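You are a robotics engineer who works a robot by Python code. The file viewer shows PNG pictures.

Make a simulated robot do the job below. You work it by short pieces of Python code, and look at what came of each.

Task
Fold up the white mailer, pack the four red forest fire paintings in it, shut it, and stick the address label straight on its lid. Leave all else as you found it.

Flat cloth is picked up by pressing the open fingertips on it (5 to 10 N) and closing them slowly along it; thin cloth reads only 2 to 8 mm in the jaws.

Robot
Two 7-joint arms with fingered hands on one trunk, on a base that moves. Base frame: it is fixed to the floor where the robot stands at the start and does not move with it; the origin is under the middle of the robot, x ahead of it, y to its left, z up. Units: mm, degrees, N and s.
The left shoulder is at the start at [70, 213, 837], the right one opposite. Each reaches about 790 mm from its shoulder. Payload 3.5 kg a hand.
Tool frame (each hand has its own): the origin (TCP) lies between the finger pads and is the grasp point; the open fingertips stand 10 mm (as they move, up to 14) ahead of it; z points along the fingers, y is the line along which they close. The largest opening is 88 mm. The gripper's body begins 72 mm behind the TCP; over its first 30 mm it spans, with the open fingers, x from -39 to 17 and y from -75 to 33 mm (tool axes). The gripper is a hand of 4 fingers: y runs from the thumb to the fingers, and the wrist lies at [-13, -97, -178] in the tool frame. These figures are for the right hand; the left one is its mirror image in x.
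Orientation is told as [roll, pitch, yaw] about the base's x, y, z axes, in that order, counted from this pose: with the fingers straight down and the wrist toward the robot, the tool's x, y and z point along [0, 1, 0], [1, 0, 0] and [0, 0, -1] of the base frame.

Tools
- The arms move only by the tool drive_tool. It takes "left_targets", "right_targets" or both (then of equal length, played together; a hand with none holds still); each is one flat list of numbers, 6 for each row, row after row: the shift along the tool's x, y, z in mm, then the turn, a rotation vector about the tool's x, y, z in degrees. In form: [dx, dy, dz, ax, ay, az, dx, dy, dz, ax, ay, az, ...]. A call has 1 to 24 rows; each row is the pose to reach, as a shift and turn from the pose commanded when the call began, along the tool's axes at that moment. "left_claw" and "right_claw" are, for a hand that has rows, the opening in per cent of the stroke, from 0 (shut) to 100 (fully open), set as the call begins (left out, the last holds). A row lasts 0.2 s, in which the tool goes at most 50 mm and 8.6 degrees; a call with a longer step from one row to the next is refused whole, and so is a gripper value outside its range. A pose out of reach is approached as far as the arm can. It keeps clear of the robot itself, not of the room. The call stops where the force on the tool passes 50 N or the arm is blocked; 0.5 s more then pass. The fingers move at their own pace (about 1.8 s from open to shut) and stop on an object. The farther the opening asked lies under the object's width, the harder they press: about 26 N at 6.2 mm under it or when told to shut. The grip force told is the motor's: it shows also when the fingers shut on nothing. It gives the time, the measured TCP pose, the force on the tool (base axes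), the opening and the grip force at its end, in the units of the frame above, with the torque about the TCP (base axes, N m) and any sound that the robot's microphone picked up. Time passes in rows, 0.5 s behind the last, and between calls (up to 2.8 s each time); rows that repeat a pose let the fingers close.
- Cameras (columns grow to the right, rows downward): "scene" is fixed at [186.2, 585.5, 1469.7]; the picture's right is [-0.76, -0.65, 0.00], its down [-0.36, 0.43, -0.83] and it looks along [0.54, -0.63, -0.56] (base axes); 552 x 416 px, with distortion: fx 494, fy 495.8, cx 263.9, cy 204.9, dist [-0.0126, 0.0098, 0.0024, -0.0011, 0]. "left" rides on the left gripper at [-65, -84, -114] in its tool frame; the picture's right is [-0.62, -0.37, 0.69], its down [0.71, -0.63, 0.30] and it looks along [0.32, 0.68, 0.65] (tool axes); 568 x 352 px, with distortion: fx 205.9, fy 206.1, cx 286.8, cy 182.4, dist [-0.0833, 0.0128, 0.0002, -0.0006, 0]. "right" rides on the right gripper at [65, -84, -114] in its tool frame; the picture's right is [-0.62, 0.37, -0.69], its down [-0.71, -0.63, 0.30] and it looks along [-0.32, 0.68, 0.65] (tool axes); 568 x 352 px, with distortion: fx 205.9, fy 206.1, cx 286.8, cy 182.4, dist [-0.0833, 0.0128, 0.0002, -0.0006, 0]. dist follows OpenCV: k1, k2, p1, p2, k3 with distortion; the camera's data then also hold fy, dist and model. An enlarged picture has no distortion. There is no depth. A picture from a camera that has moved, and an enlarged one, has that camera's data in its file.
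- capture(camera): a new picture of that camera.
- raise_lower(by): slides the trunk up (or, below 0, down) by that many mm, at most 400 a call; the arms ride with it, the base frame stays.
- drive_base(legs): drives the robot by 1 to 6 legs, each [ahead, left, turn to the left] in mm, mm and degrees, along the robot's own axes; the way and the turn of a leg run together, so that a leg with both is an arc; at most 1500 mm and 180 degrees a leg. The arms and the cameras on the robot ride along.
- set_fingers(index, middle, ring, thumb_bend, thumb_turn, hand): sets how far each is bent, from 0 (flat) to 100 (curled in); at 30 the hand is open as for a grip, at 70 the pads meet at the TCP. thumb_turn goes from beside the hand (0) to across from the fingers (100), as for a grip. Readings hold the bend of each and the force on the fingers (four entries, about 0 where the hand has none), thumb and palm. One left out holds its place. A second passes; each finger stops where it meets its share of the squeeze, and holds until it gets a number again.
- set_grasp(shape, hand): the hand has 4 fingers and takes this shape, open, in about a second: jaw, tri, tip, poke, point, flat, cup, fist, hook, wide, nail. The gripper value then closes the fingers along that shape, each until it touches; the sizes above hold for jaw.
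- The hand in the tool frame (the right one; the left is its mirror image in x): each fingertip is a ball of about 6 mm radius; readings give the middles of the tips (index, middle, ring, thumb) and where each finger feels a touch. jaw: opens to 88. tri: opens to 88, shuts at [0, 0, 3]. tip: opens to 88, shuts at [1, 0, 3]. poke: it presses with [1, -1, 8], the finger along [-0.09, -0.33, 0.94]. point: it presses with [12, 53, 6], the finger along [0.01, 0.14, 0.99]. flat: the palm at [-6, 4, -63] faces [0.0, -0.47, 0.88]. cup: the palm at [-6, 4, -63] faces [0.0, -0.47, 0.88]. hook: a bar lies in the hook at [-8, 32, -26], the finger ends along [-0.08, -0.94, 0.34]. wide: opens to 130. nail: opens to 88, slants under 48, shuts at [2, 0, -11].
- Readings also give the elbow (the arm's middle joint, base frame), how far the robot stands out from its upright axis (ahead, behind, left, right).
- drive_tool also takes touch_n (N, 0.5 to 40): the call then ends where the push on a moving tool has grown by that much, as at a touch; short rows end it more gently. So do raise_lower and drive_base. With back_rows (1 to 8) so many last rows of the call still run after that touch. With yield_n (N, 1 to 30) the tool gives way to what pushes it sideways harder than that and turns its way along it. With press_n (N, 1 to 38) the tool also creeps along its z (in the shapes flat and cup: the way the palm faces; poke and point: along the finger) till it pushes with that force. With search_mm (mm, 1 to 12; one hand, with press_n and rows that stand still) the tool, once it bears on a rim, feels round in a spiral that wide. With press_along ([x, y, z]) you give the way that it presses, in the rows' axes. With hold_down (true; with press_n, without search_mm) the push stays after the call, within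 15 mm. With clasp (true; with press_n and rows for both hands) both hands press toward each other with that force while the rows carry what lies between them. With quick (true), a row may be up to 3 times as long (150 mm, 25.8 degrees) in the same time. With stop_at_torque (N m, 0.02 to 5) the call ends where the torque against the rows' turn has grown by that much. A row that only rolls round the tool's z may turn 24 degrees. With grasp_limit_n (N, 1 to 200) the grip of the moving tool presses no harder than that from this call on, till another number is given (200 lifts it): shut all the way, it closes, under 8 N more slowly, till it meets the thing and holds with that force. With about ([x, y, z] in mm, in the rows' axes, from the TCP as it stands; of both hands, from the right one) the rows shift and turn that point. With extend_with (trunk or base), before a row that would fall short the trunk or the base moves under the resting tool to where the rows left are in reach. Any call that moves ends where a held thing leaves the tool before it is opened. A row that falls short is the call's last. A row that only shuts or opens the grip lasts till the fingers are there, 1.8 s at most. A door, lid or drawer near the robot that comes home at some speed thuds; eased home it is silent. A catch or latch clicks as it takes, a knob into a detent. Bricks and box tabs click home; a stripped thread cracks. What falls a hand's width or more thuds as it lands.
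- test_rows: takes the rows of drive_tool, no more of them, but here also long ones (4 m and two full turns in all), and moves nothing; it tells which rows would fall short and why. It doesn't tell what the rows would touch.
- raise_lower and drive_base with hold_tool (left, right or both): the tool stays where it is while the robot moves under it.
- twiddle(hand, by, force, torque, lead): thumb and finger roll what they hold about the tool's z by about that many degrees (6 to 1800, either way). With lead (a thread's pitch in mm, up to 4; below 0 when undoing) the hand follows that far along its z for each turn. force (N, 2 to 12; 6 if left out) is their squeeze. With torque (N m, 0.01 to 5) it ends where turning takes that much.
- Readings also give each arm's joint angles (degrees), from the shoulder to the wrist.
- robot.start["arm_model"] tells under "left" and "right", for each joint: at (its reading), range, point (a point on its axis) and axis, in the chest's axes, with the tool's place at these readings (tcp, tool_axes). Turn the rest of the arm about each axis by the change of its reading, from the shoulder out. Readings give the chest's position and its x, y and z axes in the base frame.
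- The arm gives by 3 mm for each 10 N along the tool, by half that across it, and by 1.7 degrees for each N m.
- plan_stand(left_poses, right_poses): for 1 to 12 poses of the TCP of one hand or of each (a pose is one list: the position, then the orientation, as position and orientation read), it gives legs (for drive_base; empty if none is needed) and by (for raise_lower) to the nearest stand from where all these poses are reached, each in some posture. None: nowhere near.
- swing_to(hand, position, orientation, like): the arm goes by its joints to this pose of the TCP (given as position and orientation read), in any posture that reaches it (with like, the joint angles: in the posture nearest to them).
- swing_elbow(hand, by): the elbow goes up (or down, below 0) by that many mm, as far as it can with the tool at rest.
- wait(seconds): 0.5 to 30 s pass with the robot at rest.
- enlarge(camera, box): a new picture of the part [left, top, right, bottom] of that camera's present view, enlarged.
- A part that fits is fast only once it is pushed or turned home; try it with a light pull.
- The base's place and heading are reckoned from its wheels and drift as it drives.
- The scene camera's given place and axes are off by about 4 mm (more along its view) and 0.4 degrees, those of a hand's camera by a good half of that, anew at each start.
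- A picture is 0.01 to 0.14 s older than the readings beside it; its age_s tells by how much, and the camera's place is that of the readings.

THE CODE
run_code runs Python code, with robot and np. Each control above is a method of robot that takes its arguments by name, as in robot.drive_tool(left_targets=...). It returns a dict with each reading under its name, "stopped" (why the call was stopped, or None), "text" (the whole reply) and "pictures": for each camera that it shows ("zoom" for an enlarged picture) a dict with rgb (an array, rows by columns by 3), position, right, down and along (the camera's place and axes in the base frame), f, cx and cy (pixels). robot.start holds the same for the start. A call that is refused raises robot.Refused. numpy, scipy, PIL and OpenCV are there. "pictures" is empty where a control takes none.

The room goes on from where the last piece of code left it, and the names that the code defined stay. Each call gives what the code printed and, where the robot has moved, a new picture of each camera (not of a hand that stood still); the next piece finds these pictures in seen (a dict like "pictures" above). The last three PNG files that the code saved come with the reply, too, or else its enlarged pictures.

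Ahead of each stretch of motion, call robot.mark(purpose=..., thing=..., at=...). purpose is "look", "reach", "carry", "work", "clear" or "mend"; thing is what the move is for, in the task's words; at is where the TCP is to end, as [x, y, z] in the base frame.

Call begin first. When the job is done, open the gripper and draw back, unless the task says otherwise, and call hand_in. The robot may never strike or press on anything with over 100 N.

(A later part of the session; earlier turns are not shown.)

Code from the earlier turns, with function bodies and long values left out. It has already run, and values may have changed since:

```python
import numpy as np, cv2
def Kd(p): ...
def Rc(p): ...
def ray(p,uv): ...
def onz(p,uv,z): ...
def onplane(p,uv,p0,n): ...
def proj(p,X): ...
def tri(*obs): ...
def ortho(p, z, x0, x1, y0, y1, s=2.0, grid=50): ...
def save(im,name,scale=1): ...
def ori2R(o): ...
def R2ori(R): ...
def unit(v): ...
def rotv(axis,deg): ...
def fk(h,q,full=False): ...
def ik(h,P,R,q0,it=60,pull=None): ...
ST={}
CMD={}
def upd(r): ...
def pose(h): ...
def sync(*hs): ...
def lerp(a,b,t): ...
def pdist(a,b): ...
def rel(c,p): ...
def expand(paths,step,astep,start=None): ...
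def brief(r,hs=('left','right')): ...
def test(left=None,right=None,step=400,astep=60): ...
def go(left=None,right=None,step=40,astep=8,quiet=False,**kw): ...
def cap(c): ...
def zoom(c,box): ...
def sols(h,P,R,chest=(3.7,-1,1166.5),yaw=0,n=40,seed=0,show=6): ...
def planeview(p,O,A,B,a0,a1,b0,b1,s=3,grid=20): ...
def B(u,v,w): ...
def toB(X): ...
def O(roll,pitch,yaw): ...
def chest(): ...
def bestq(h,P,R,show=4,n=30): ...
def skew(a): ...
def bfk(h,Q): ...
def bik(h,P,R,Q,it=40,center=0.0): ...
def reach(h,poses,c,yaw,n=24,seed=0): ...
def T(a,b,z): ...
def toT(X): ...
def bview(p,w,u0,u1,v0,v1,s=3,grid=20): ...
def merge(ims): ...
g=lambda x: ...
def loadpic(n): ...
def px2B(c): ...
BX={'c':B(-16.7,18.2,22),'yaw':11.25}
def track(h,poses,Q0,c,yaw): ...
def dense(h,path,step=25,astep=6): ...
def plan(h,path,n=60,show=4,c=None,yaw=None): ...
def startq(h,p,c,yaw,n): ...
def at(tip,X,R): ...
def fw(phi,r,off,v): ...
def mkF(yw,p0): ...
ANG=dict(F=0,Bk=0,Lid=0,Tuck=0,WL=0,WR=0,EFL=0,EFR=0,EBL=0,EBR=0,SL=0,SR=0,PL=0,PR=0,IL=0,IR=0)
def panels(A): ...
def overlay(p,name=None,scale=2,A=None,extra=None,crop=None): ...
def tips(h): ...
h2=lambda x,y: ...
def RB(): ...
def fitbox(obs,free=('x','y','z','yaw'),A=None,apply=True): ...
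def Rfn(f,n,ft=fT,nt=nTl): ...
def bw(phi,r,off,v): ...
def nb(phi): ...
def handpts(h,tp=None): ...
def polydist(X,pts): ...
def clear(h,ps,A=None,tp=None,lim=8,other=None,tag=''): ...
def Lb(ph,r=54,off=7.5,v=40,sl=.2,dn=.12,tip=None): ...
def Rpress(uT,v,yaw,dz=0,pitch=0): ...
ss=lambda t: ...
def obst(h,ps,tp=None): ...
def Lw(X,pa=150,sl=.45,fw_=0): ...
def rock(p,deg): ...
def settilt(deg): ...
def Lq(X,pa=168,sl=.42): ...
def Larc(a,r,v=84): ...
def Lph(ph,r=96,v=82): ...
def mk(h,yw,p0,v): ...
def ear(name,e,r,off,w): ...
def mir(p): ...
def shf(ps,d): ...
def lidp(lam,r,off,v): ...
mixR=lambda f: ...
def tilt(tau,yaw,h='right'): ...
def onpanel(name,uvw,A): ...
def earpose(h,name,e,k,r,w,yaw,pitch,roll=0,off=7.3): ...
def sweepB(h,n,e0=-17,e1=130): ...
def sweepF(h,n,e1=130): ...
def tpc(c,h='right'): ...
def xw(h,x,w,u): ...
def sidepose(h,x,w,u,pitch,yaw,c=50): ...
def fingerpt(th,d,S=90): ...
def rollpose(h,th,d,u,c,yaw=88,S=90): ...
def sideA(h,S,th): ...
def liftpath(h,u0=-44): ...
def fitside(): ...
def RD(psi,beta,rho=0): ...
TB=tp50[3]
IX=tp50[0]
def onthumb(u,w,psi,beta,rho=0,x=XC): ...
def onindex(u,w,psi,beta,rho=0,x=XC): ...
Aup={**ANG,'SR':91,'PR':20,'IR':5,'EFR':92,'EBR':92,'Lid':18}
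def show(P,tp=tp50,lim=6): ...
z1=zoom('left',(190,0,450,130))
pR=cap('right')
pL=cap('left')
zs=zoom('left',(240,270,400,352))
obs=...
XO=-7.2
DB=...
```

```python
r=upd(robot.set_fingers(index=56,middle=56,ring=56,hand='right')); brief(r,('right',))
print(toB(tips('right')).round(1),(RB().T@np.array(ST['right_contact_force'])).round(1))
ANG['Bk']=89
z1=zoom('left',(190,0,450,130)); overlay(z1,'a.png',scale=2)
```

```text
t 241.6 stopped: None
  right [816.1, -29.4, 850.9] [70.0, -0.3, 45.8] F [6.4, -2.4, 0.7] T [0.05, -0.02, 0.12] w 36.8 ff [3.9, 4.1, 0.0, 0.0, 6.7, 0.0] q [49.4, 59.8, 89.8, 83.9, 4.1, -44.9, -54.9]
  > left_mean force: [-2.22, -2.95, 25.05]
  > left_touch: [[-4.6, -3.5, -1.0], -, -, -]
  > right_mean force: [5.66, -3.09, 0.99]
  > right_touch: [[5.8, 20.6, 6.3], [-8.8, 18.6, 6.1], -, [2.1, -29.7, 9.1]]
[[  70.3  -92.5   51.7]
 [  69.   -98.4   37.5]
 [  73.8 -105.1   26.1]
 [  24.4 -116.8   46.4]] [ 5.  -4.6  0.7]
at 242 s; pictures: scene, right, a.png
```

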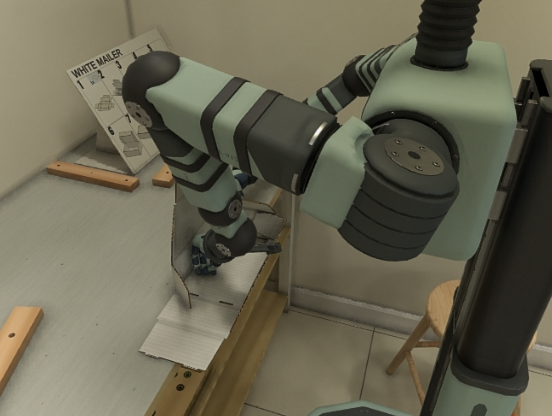

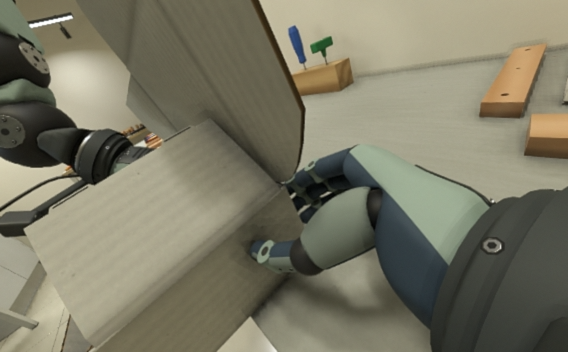

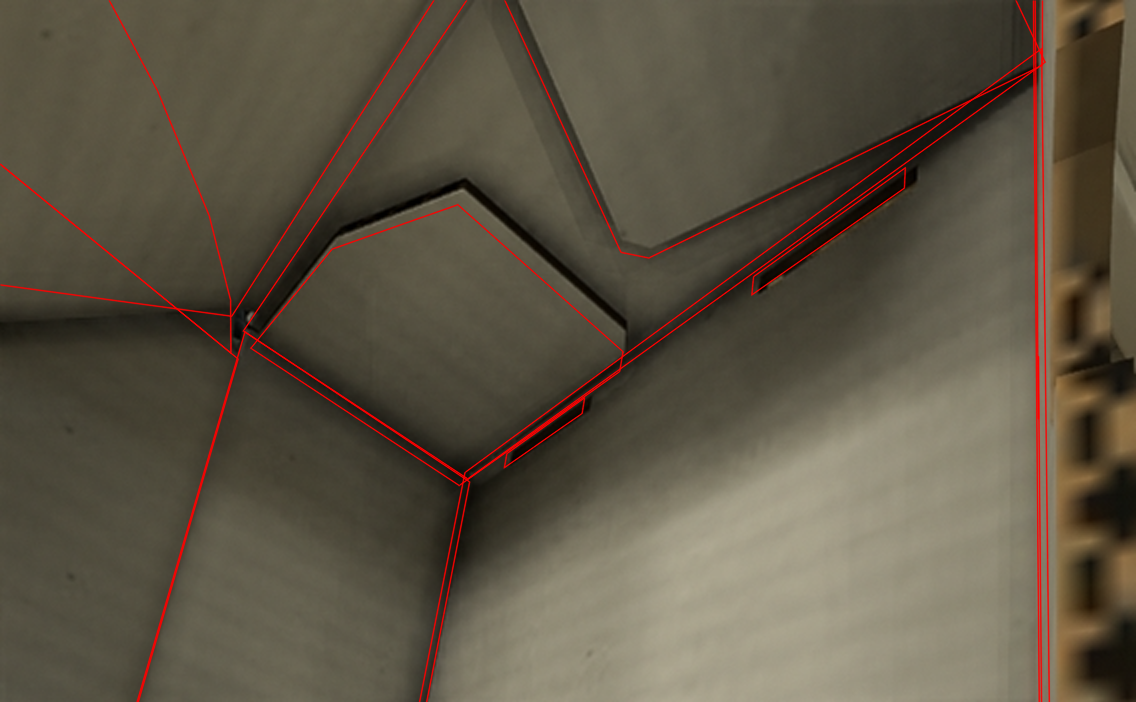

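```python
obs=[(z1,'floor',(21.5,-101,-.3),h2(590,404)),(z1,'floor',(-21.5,-101,-.3),h2(762,287)),(z1,'floor',(-48.5,-101,-.3),h2(917,174)),(z1,'EBR',(118,-166),h2(464,189)),(z1,'EBR',(131,-141),h2(339,238)),(z1,'EBR',(73,-166),h2(625,329))]+obs[8:11]
fitbox(obs,free=('x','y','yaw','Bk','EBR'))
XO=-6.8
DB=[('c1',{},onthumb(27,47,10,20,0,XO)),('c2',{},onthumb(20,47,-4,20,0,XO)),('c3',{},onthumb(-2,47,-3,20,0,XO)),('c4',{},onindex(35,51,-4,20,0,XO)),('d1',{},onindex(-43,51,-5,20,0,XO)),('d2',{},onindex(-48,51,-14,20,0,XO)),('d2',{},onindex(-46,51,-23,20,0,XO)),('d3',{'F':90},onindex(-22,51,-23,20,0,XO))]
robot.mark(purpose='work',thing='white mailer',at=[float(x) for x in DB[-1][2][0]])
r=go(right=[p for _,_,p in DB[:-1]],step=14,astep=5,right_claw=50)
print(toB(tips('right')).round(1),(RB().T@np.array(ST['right_contact_force'])).round(1))
z1=zoom('left',(190,0,450,130)); pR=cap('right')
overlay(z1,'a.png',scale=2); overlay(pR,'b.png',scale=2)
```

```text
{'x': 728.7, 'y': 51.6, 'yaw': 21.5, 'Bk': 88.6, 'EBR': 88.7} res [0.4 0.8 0.3 0.8 0.8 1.1 0.2 0.4 0.7]
t 246.1 stopped: None
  right [700.5, -77.5, 850.1] [70.2, 0.0, -1.6] F [1.3, -1.3, -0.6] T [0.0, 0.0, -0.03] w 43.1 ff [2.8, 0.0, 0.0, 0.0, 0.0, 0.1] q [6.2, 70.5, 86.5, 123.9, -56.9, -0.6, -69.1]
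  > right_touch: [[8.5, 26.2, 8.7], -, -, -]
  > right joints allow a turn about the tool's z of: [240.0, -150.0]
[[ -48.8 -115.4   51. ]
 [ -48.  -120.8   38. ]
 [ -50.5 -127.6   25.9]
 [ -98.8  -95.8   45.8]] [ 0.7 -1.7 -0.6]
at 246 s; pictures: scene, right, a.png, b.png
```

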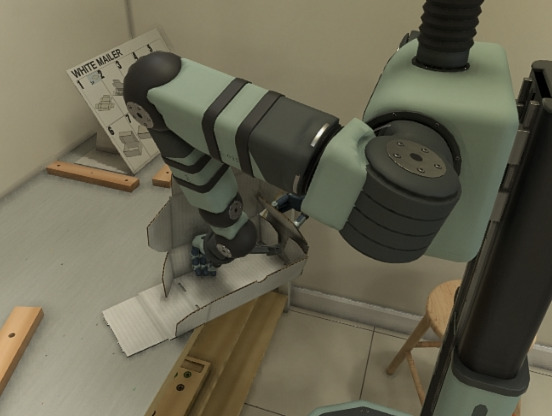

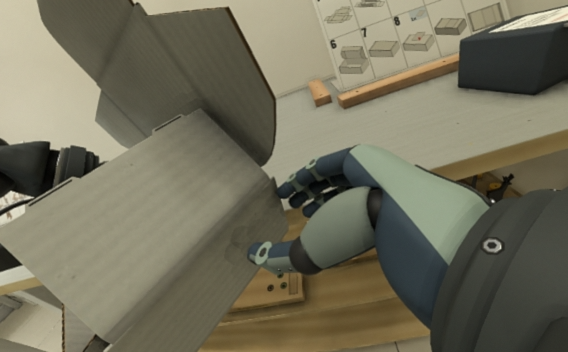

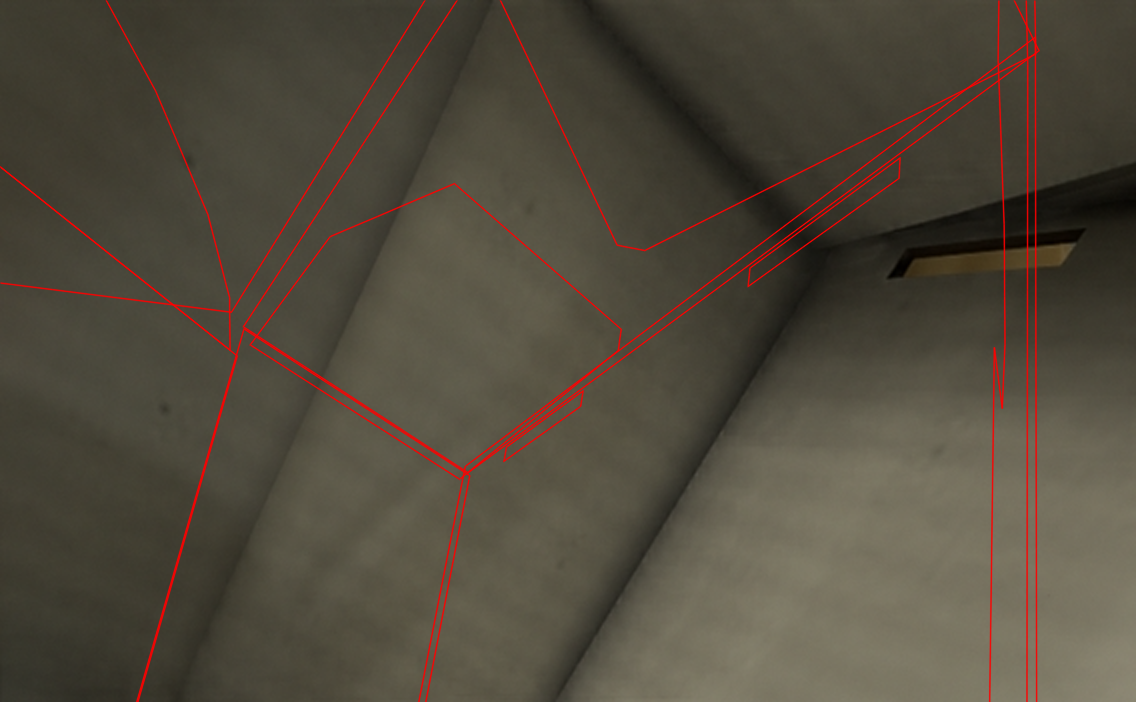

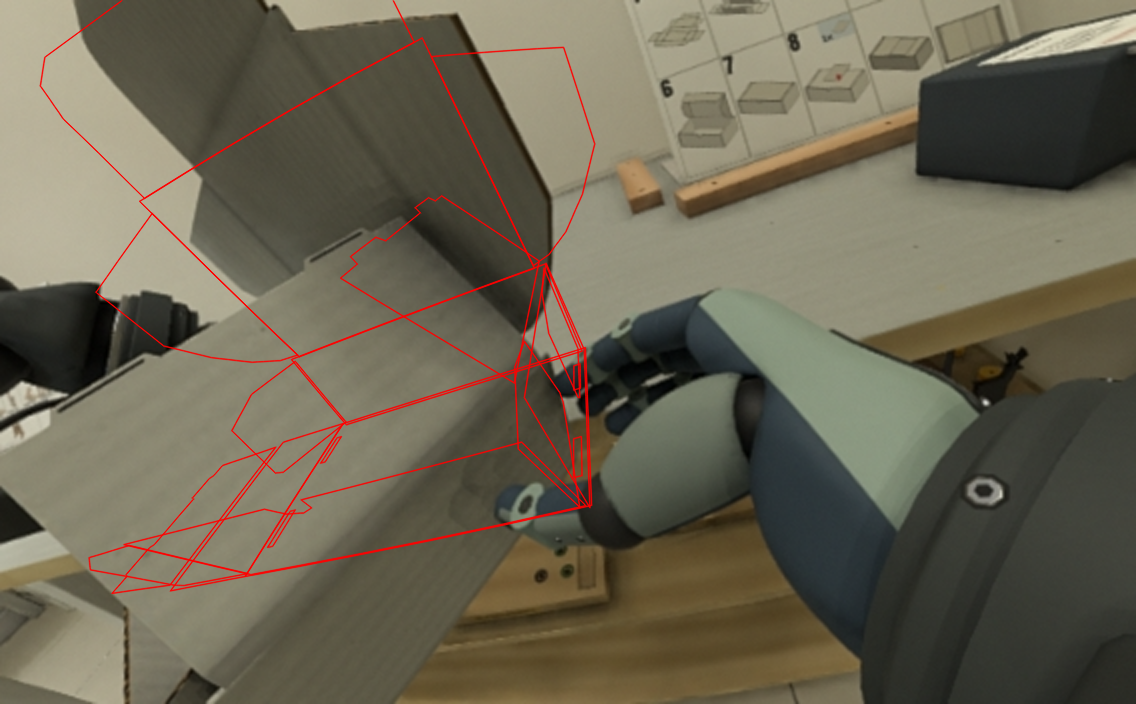

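```python
pL=cap('left'); pS=cap('scene')
print(ST['left_contact_force'],ST['left_position'],ST['left_touch'])
Pl=tips('left')[0]; 
def rotbox(d,about):
    Rz=rotv([0,0,1],d); c=BX['c']; a=np.array([about[0],about[1],c[2]]); BX['c']=a+Rz@(c-a); BX['yaw']+=d
BXold=dict(BX); rotbox(-42,Pl)
overlay(pL,'a.png'); overlay(pR,'b.png'); overlay(pS,'c.png',scale=3,crop=(80,150,350,416))
```

```text
[-5.4, 0.3, 24.3] [736.2, 95.4, 809.3] [[-4.6, -3.5, -1.0], None, None, None]
at 246 s; pictures: a.png, b.png, c.png
```

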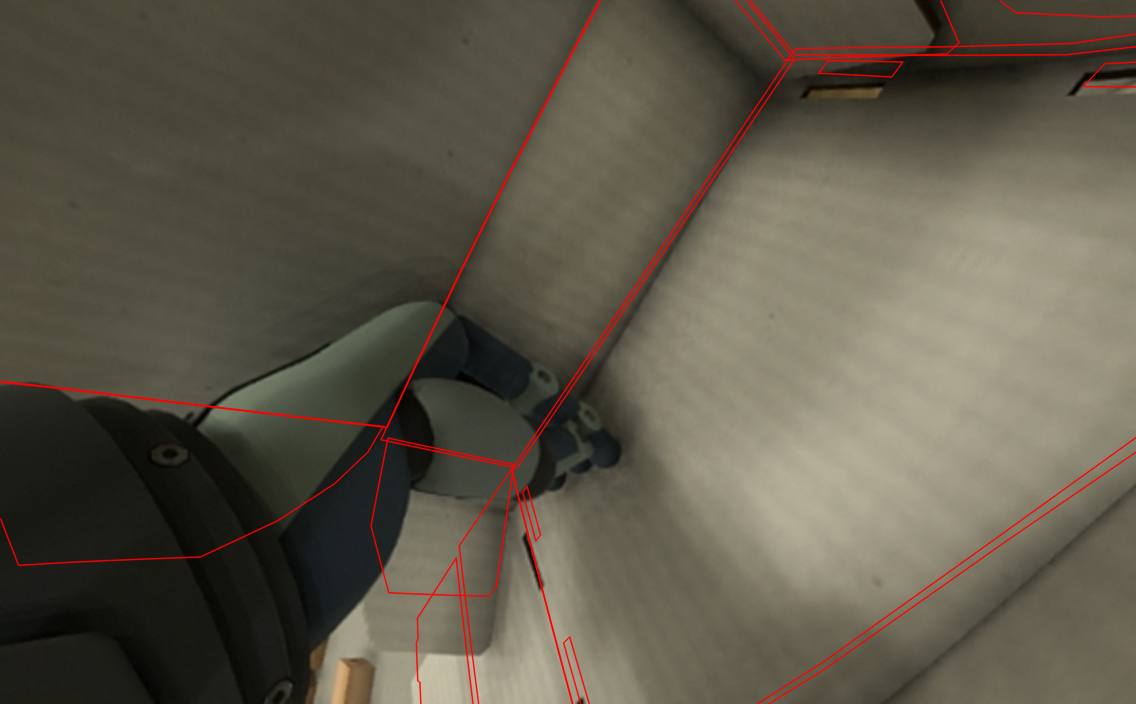

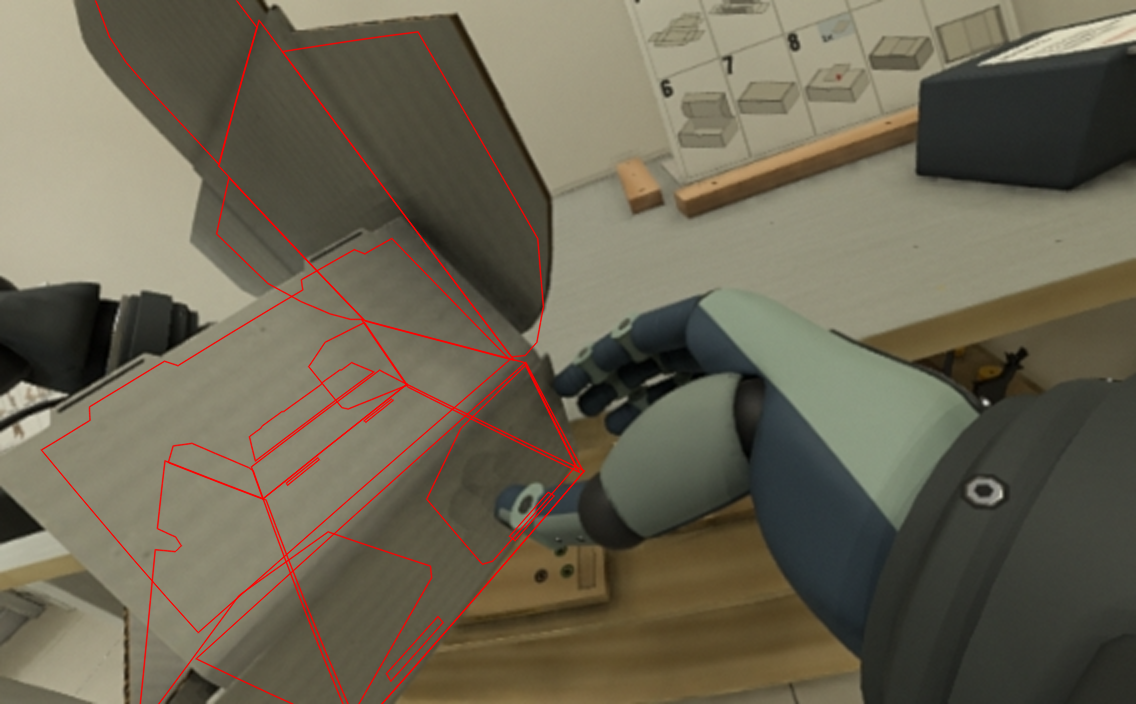

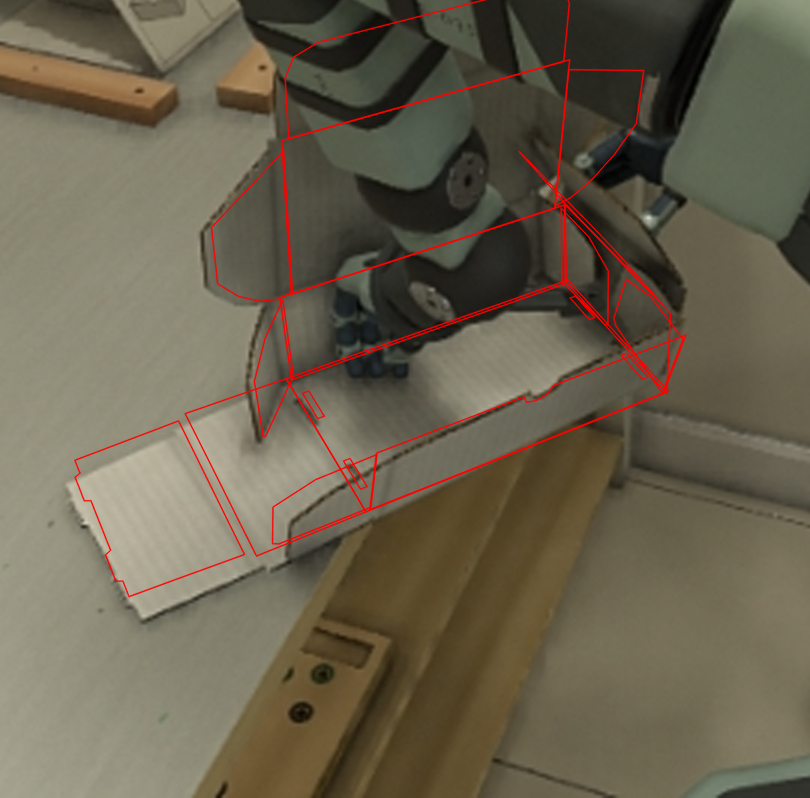

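```python
obs=[(pL,'floor',(48.5,-101,0),h2(804,92)),(pL,'floor',(21.5,-101,0),h2(882,90)),(pL,'floor',(-21.5,-101,0),h2(1077,84)),(pL,'floor',(48.5,101,0),h2(526,537)),(pL,'floor',(21.5,101,0),h2(541,587)),(pL,'floor',(-21.5,101,0),h2(580,700)),
(pL,'EBR',(73,-166),h2(936,35)),(pL,'Bk',[(135.5,-104.5),(135.5,104.5)],h2(553,70)),(pL,'Bk',[(135.5,-104.5),(135.5,104.5)],h2(470,250)),
(pR,'IR',(60.5,-249,-2.7),h2(400,217)),(pR,'SR',(-67.5,-176.3,-2.7),h2(218,687)),(pR,'WR',(238,-156),h2(455,17)),(pR,'Lid',(265,-96.8),h2(292,30)),(pR,'WL',(238,156),h2(191,241))]
fitbox(obs,free=('x','y','yaw','Bk','EBR','SR','PR','Lid','WR','WL'))
print(toT(BX['c']),toB(tips('right')).round(1),toB(tips('left')).round(1),toT(tips('left')[0]))
overlay(pL,'a.png'); overlay(pR,'b.png'); overlay(pS,'c.png',scale=3,crop=(80,150,350,416))
```

```text
{'x': 691.9, 'y': 68.4, 'yaw': -14.5, 'Bk': 84.8, 'EBR': 85.5, 'SR': 81.7, 'PR': 24.9, 'Lid': 11.0, 'WR': -1.8, 'WL': 24.5} res [0.6 1.2 0.3 1.1 0.8 0.6 0.5 2.1 1.4 0.8 1.1 3.  1.2 1.4]
[ 668.53367267 -191.12002931  802.79999   ] [[  68.2 -129.    51. ]
 [  72.1 -132.9   38. ]
 [  74.1 -139.9   25.9]
 [  16.3 -142.6   45.8]] [[27.3 34.6  5.8]
 [37.4 46.4  7. ]
 [41.3 59.8  9.2]
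 [39.6 37.   8.3]] [ 711.02800444 -179.23749887  808.5705345 ]
at 246 s; pictures: a.png, b.png, c.png
```

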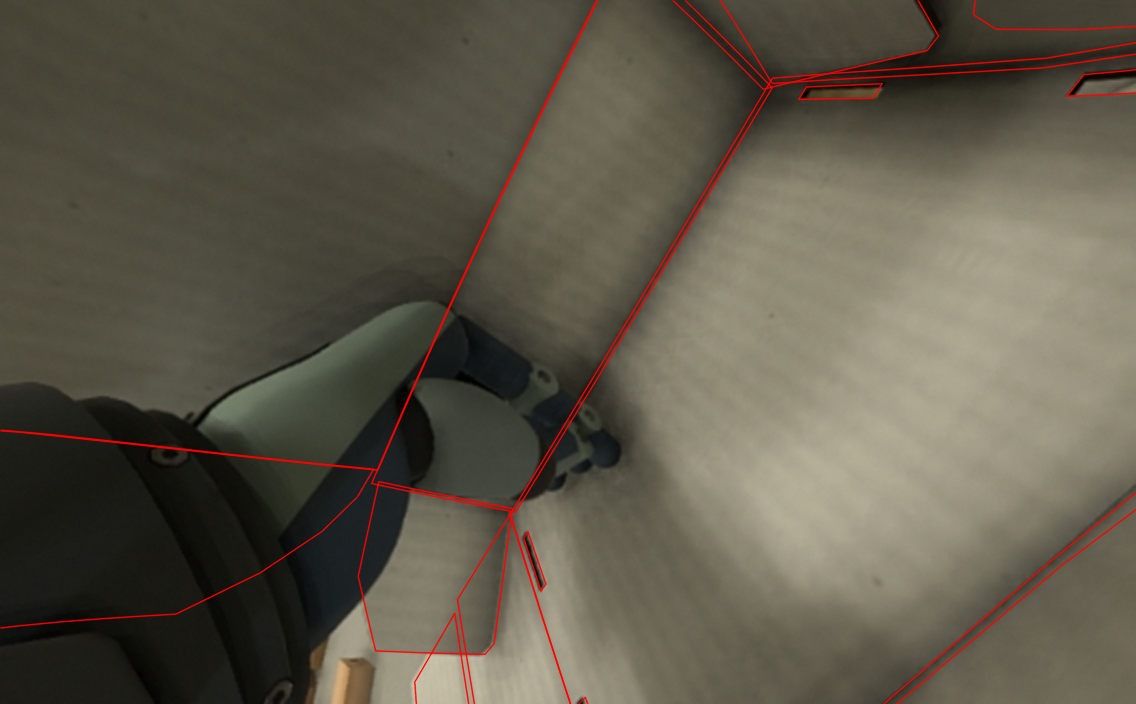

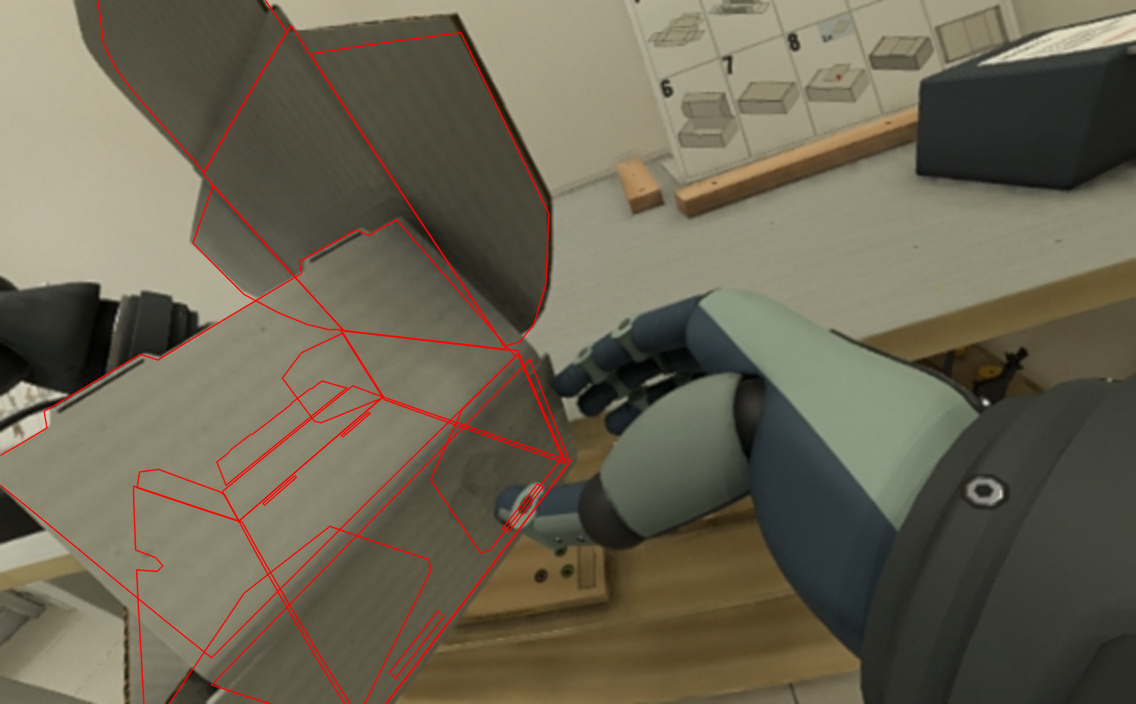

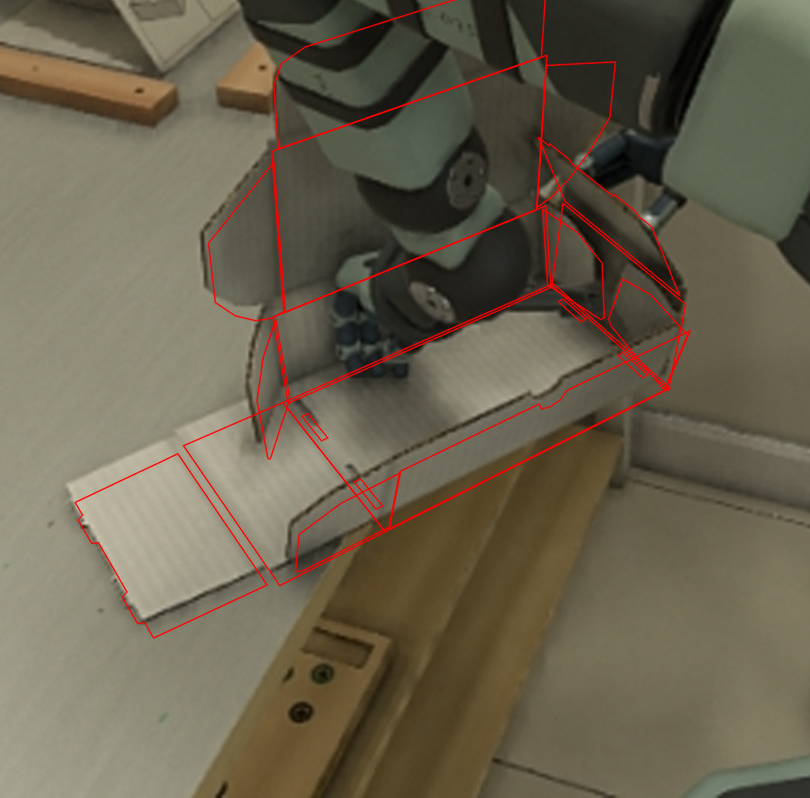

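```python
sync('right'); Lh=pose('left'); tpL=np.array(ST['left_fingertips']); piv=tips('left')[0]
ixw=tips('right')[0]
Aup.update(Bk=85,Lid=11,PR=25,SR=88,EFR=88,EBR=88)
M1=[('m1',{'SR':82},at(IX,ixw,RD(-7,20,0))),('m2',{},onthumb(11,47,-8,20,0,-6.8))]
show(M1)
def turn(p,d,about):
    Rz=rotv([0,0,1],d); return (about+Rz@(p[0]-about),Rz@p[1])
t=test(right=[p for _,_,p in M1]+[turn(M1[-1][2],d,piv) for d in (15,30,45)])
for _,_,p in M1: print(toT(p[0]+p[1]@np.array([-13,-97,-178])).round(),toT(p[0]+p[1]@np.array([65,-84,-114])).round())
p=pose('right'); print(toT(p[0]+p[1]@np.array([-13,-97,-178])).round(),toT(np.array(ST['chest position'])))
```

```text
m1 ix[  68. -129.   51.] rg[  67. -141.   26.] th[  11. -124.   47.] {'SR:thumb2': 3}
m2 ix[  68. -120.   51.] rg[  66. -132.   26.] th[  11. -114.   47.] {'SR:thumb2': -2, 'EBR:thumb2': 1, 'SR:index2': 3}
every row is in reach
right fingertips at the last pose, as now bent (base frame): [[836.0, -16.0, 855.0], [840.0, -19.0, 841.0], [843.0, -26.0, 829.0], [787.0, -38.0, 850.0]]
[ 436. -378.  899.] [ 505. -324.  951.]
[ 440. -367.  899.] [ 510. -314.  951.]
[ 466. -450.  898.] [ 319.86939381 -160.52436234 1200.        ]
at 246 s; pictures: scene
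```

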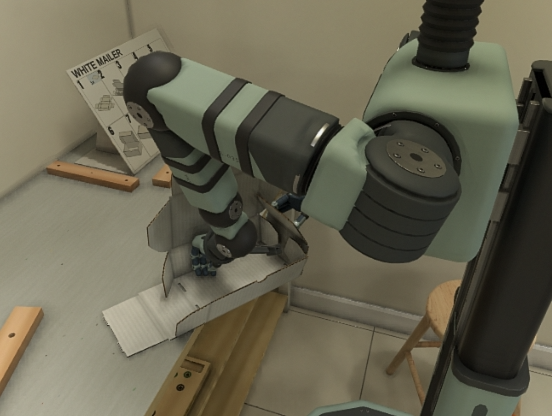

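```python
robot.mark(purpose='mend',thing='white mailer',at=[float(x) for x in turn(M1[-1][2],45,piv)[0]])
r=go(right=[p for _,_,p in M1],step=6,astep=6)
print(toB(tips('right')).round(1),(RB().T@np.array(ST['right_contact_force'])).round(1))
def hold(h,n,rows=2):
    sync(h); dn=[float(x) for x in CMD[h][1].T@np.array([0,0,-1.])]
    return go(**{h:[CMD[h]]*rows},press_n=n,hold_down=True,press_along=dn,quiet=True)
r=hold('left',11); print(ST['left_contact_force'],r['stopped'])
piv=tips('left')[0]; p0=CMD['right']
r=go(right=[turn(p0,d,piv) for d in (3,6,9,12,15)],step=12)
BXold=dict(BX); rotbox(15,piv)
print(toB(tips('right')).round(1),(RB().T@np.array(ST['right_contact_force'])).round(1),ST['left_contact_force'])
ANG.update(SR=89,EBR=89,EFR=89)
pL=cap('left'); pR=cap('right'); overlay(pL,'a.png'); overlay(pR,'b.png')
```

```text
off right 5.4 0.7
t 247.8 stopped: None
  right [695.2, -60.6, 850.9] [69.9, 0.1, -21.8] F [-3.2, -8.2, 2.0] T [0.04, 0.04, 0.26] w 43.5 ff [0.0, 0.1, 0.0, 0.0, 8.1, 0.1] q [-9.1, 52.0, 96.3, 126.8, -75.3, 8.5, -88.0]
  > right_touch: [-, -, -, [1.1, -32.3, 10.0]]
  > right joints allow a turn about the tool's z of: [50.0, -130.0]
[[  64.2 -123.    52.4]
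 [  63.2 -127.7   38.7]
 [  62.5 -135.4   26.6]
 [   7.7 -119.5   45.6]] [-1.  -8.7  2. ]
[-1.4, 1.6, 13.4] None
  off right 4.7 0.9
t 250.0 stopped: None
  right [736.7, -58.5, 848.4] [69.6, -0.2, -6.8] F [-3.6, -3.2, 0.9] T [0.04, 0.04, 0.13] w 43.7 ff [0.0, 0.0, 0.1, 0.0, 4.4, 0.1] q [3.8, 66.0, 96.2, 123.0, -54.6, 7.1, -69.4]
  > right_touch: [-, -, -, [5.3, -32.2, 9.8]]
  > right joints allow a turn about the tool's z of: [240.0, -150.0]
[[  64.3 -117.9   50. ]
 [  63.3 -122.7   36.4]
 [  62.7 -130.5   24.3]
 [   7.6 -111.6   45.8]] [-3.6 -3.2  0.9] [1.8, 3.8, 11.4]
at 250 s; pictures: scene, right, left, a.png, b.png
```

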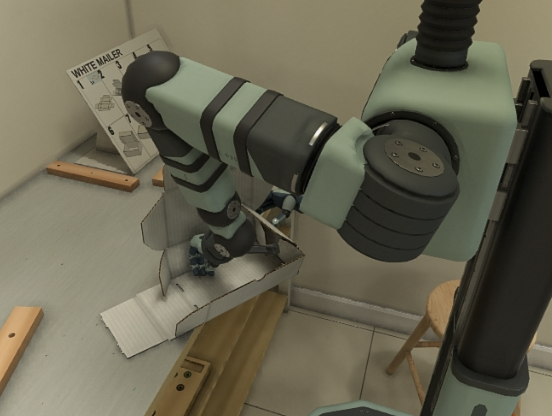

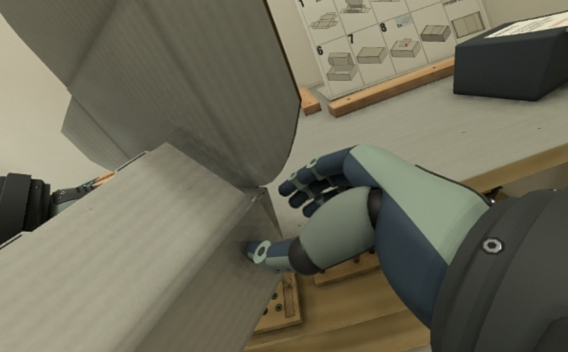

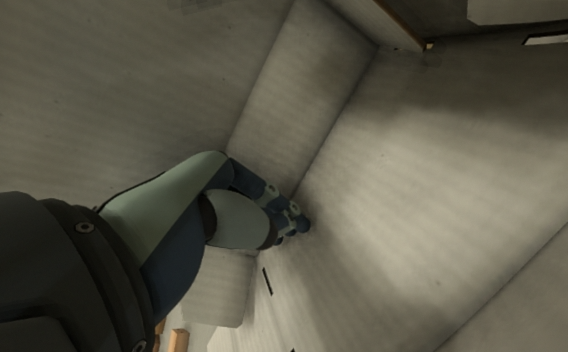

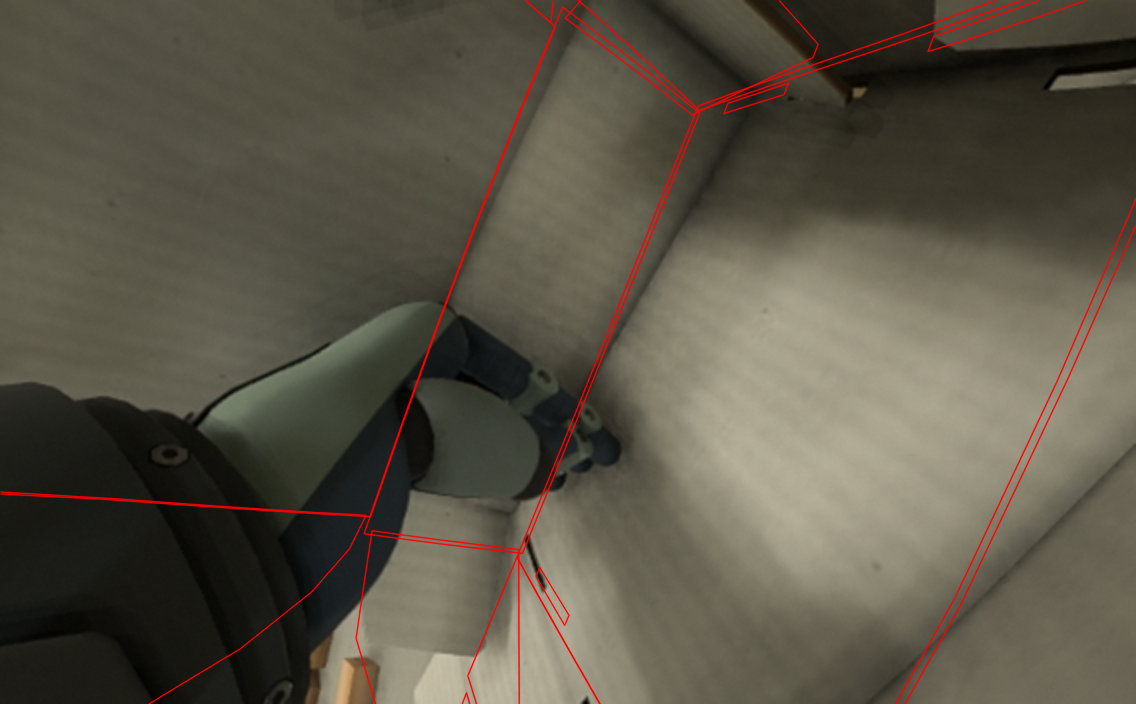

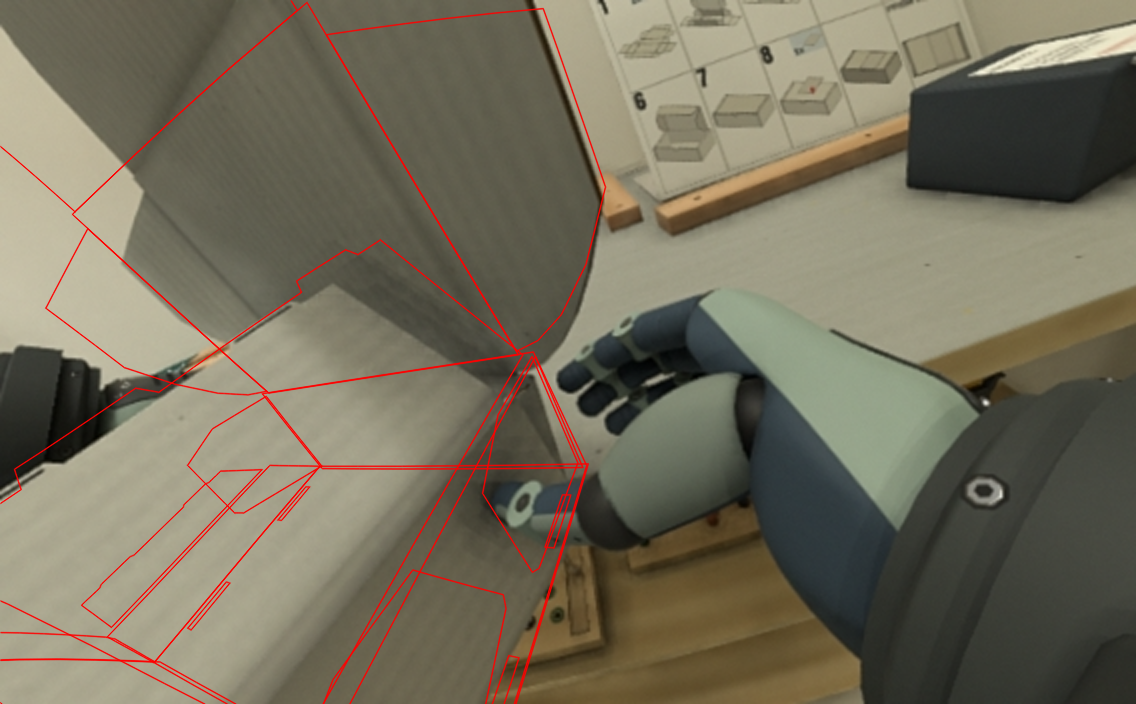

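```python
BX.update(BXold)
obs=[(pL,'floor',(21.5,-101,0),h2(868,89)),(pL,'floor',(-21.5,-101,0),h2(1050,79)),(pL,'floor',(48.5,101,0),h2(527,537)),(pL,'floor',(21.5,101,0),h2(543,588)),(pL,'floor',(-21.5,101,0),h2(586,699)),
(pL,'EBR',(73,-166),h2(846,95)),(pL,'Bk',[(135.5,-104.5),(135.5,104.5)],h2(553,70)),(pL,'Bk',[(135.5,-104.5),(135.5,104.5)],h2(470,250)),
(pR,'IR',(60.5,-249,-2.7),h2(332,285)),(pR,'SR',(67.5,-176.3,-2.7),h2(503,392)),(pR,'WL',(238,156),h2(122,262)),(pR,'Bk',(135.5,-104.5),h2(531,376))]
fitbox(obs,free=('x','y','yaw','Bk','EBR','SR','PR','Lid'))
overlay(pL,'a.png'); overlay(pR,'b.png')
sync(); Lh=pose('left'); tpL=np.array(ST['left_fingertips']); piv=tips('left')[0]
print(toT(BX['c']),toB(tips('right')).round(1),toB(piv),toT(piv), toT(Lh[0]+Lh[1]@np.array([-65,-84,-114])))
```

```text
{'x': 696.8, 'y': 69.1, 'yaw': -12.3, 'Bk': 79.2, 'EBR': 104.5, 'SR': 96.9, 'PR': 27.0, 'Lid': 11.5} res [3.5 2.5 0.8 0.6 0.6 1.  1.3 1.1 0.3 3.8 3.2 3.6]
[ 673.28214314 -192.24087441  802.79999   ] [[  93.8 -108.8   50. ]
 [  93.9 -113.7   36.4]
 [  95.1 -121.4   24.3]
 [  37.2 -115.2   45.8]] [27.72095318 34.10284433  8.13875715] [ 715.30319353 -179.3689452   810.93874715] [ 598.97331083 -171.32087519  904.85528968]
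at 250 s; pictures: a.png, b.png
```

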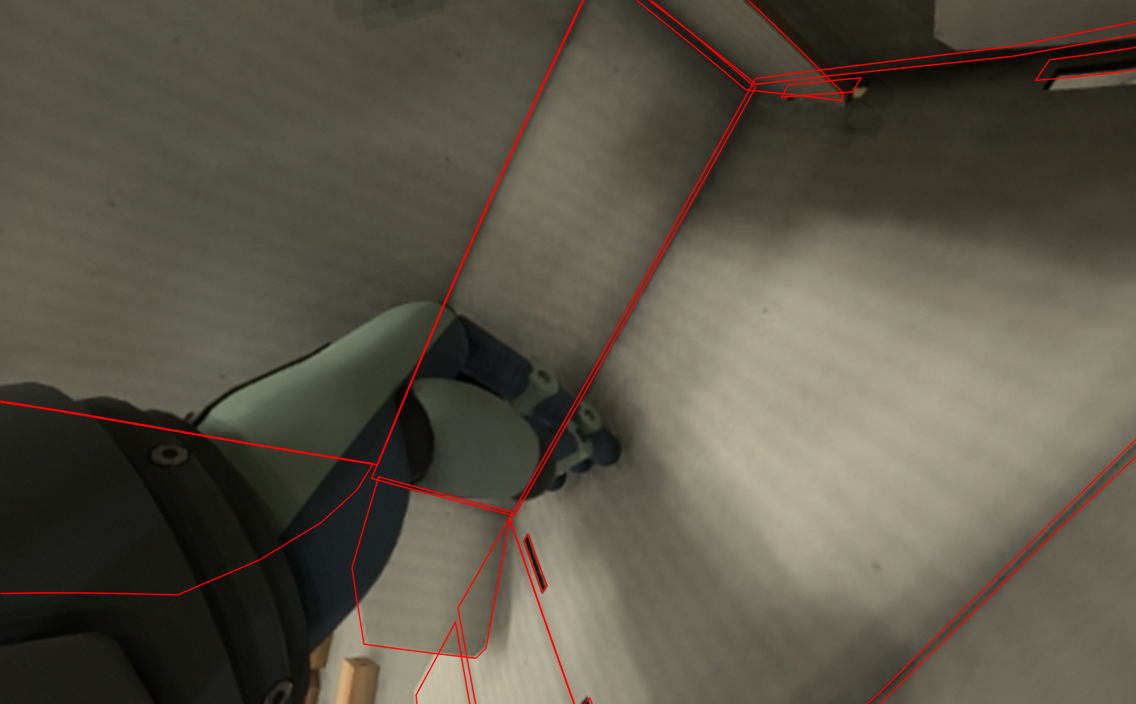

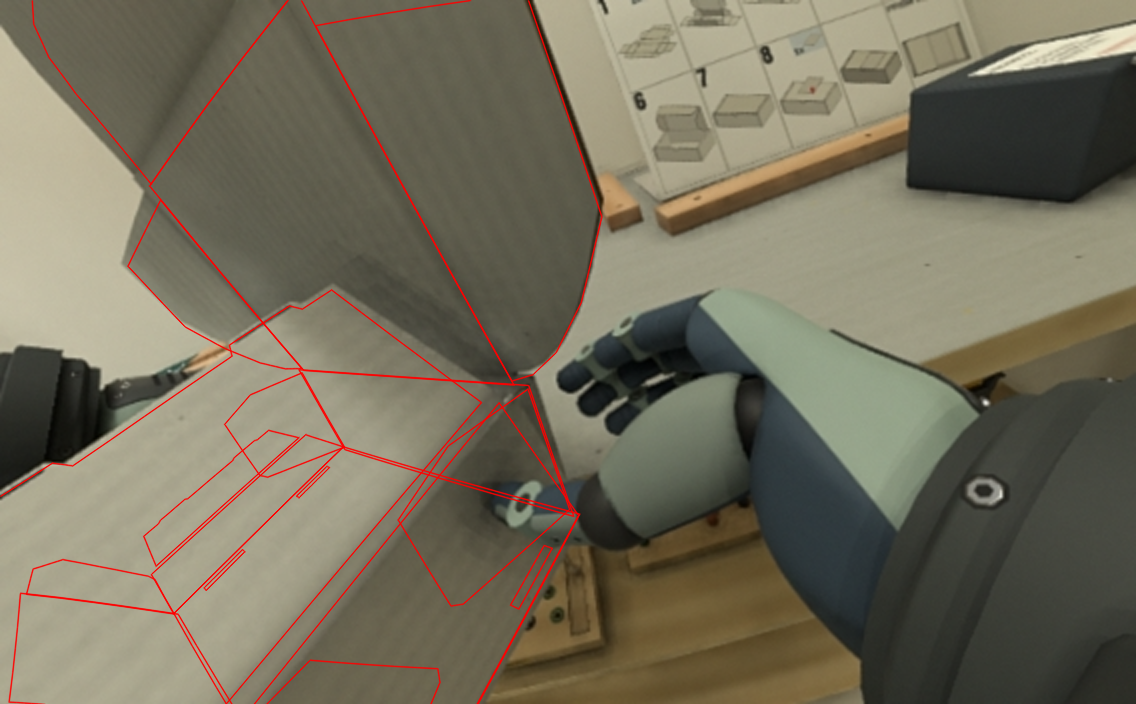

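```python
Arest={**ANG,'SR':40,'PR':26,'IR':0,'EFR':72,'EBR':74,'F':70}
tp10=tpc(8)
pushR=O(0,-12,92)
print(R2ori(rotv([0,0,1],-21.6)@pushR))
W1=[onthumb(34,47,5,20,0,-45),onthumb(25,48,12,25,-15,-105),(B(-40,-235,55),O(25,-40,85)),(B(-115,-200,55),O(5,-30,100)),(B(-122,-110,48),O(0,-15,98)),(B(-110,-85,45),pushR)]
for p in dense('right',[CMD['right']]+W1,30,12)[3:]:
    clear('right',p,A=Arest,tp=tpc(30),lim=10,other=(Lh,tpL),tag='%s %s'%(toB(p[0]).round(),toT(p[0]+p[1]@np.array([-13,-97,-178])).round()))
pp=(B(-98,-85,45),pushR)
t=test(right=W1+[turn(pp,d,piv) for d in (0,15,30,43)])
clear('right',pp,A={**Arest,'F':90},tp=tp10,lim=10,other=(Lh,tpL))
```

```text
[-6.36110936e-15 -1.20000000e+01  5.81373228e+01]
[  58. -179.   52.] [ 462. -490.  898.] {'IR:index2': 6, 'IR:thumb2': 9}
[  52. -206.   56.] [ 452. -523.  900.] {}
[  37. -210.   56.] [ 451. -534.  895.] {}
[  22. -215.   56.] [ 452. -544.  894.] {}
[   6. -220.   55.] [ 455. -551.  895.] {}
[  -9. -225.   55.] [ 459. -556.  899.] {}
[ -25. -230.   55.] [ 463. -557.  906.] {}
[ -40. -235.   55.] [ 467. -556.  915.] {}
[ -65. -223.   55.] [ 453. -526.  931.] {}
[ -90. -212.   55.] [ 439. -495.  947.] {'IR:ring1': 0, 'IR:ring2': 0}
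[-115. -200.   55.] [ 423. -463.  962.] {}
[-117. -178.   53.] [ 432. -435.  972.] {}
[-118. -155.   52.] [ 442. -407.  981.] {}
[-120. -132.   50.] [ 451. -377.  990.] {'F:ring2': 3, 'EFR:ring2': 5}
[-122. -110.   48.] [ 461. -347.  998.] {'F:ring2': 4}
[-110.  -85.   45.] [ 476. -320. 1002.] {'F:ring2': -7, 'F:middle2': 4, 'hand:ring1/cam': 8}
right hand would fall short: row 6, 7, 8, 9 (row 6: joint 4 at its end (1 is at the shoulder); short by 64.0 mm and 13.0 degrees; another posture of the arm reaches the last pose; with extend_with the robot looks for a place from which the rows are in reach)
right fingertips at the last pose, as now bent (base frame): [[667.0, -48.0, 853.0], [679.0, -41.0, 853.0], [690.0, -33.0, 856.0], [700.0, -93.0, 842.0]]
 {'F:ring2': 0, 'F:ring1': 7, 'hand:middle1/cam': 11}
at 250 s; pictures: scene
```

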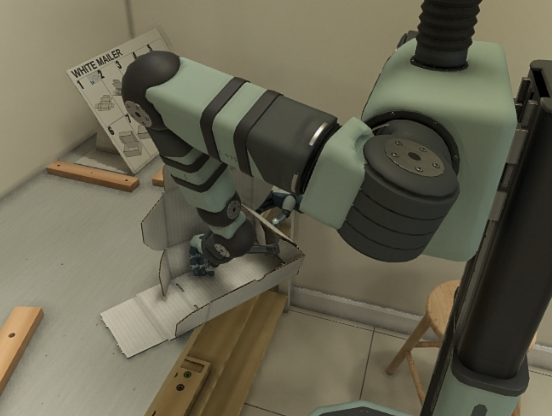

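```python
Rpin=O(0,-36,90); Ppin=xw('right',-73,90,22)
pre=(Ppin-48*Rpin[:,2],Rpin)
W1=[onthumb(36,47,6,20,0,-40),onthumb(32,52,6,22,-12,-88),(xw('right',-122,88,35),RD(3,38,-55)),pre]
for p in dense('right',[CMD['right']]+W1+[(Ppin,Rpin)],20,10)[3:]:
    clear('right',p,A=Arest,tp=tpc(50),lim=10,other=(Lh,tpL),tag='%s %s'%(toB(p[0]).round(),toT(p[0]+p[1]@np.array([-13,-97,-178])).round()))
t=test(right=W1+[turn((Ppin,Rpin),d,piv) for d in (0,12,24,36)])
```

```text
[  64. -162.   51.] [ 470. -471.  899.] {'IR:thumb2': -7, 'SR:thumb2': -1}
[  62. -177.   55.] [ 461. -485.  898.] {'IR:thumb2': 7}
[  60. -192.   58.] [ 452. -499.  897.] {}
[  55. -200.   64.] [ 448. -509.  902.] {}
[  50. -207.   70.] [ 445. -519.  908.] {'IR:index2': 10}
[  45. -215.   76.] [ 442. -529.  915.] {'IR:index2': 9}
[  40. -222.   82.] [ 439. -537.  923.] {}
[  35. -230.   88.] [ 436. -546.  932.] {}
[  32. -224.   98.] [ 449. -547.  952.] {'IR:index2': 5, 'IR:middle2': 10}
[  29. -219.  108.] [ 461. -546.  973.] {'IR:middle2': 5, 'IR:index2': 7}
[  25. -214.  119.] [ 473. -543.  995.] {}
[  22. -209.  129.] [ 484. -537. 1019.] {}
[  22. -199.  116.] [ 489. -529. 1006.] {}
[  22. -190.  103.] [ 495. -521.  993.] {}
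[  22. -180.   90.] [ 500. -514.  980.] {}
every row is in reach
right fingertips at the last pose, as now bent (base frame): [[800.0, -82.0, 909.0], [813.0, -76.0, 909.0], [826.0, -72.0, 912.0], [822.0, -122.0, 877.0]]
at 250 s; pictures: scene
```

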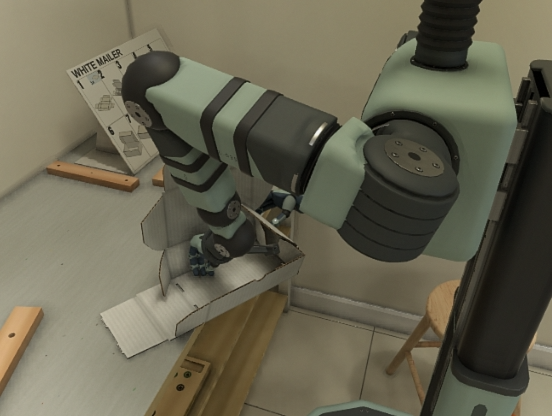

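```python
robot.mark(purpose='mend',thing='white mailer',at=[float(x) for x in Ppin])
pre=(Ppin-55*Rpin[:,2]-6*RB()[:,1],Rpin)
W1=[onthumb(36,47,6,20,0,-40),onthumb(32,50,6,22,-12,-100),(xw('right',-142,88,35),RD(3,38,-55)),pre]
r=go(right=W1,step=24,astep=8)
ANG.update(Arest)
pL=cap('left'); pR=cap('right'); overlay(pL,'a.png'); overlay(pR,'b.png')
```

```text
off right 3.6 0.4
t 254.4 stopped: None
  right [674.7, -150.1, 939.3] [0.1, -36.4, 77.6] F [-0.1, 0.4, -0.7] T [0.0, -0.03, 0.01] w 43.7 ff [0.0, 0.0, 0.0, 0.0, 0.1, 0.0] q [-2.2, 108.7, 103.3, 137.9, -36.7, -28.5, -136.5]
  > right joints allow a turn about the tool's z of: [20.0, -50.0]
at 254 s; pictures: scene, right, a.png, b.png
```

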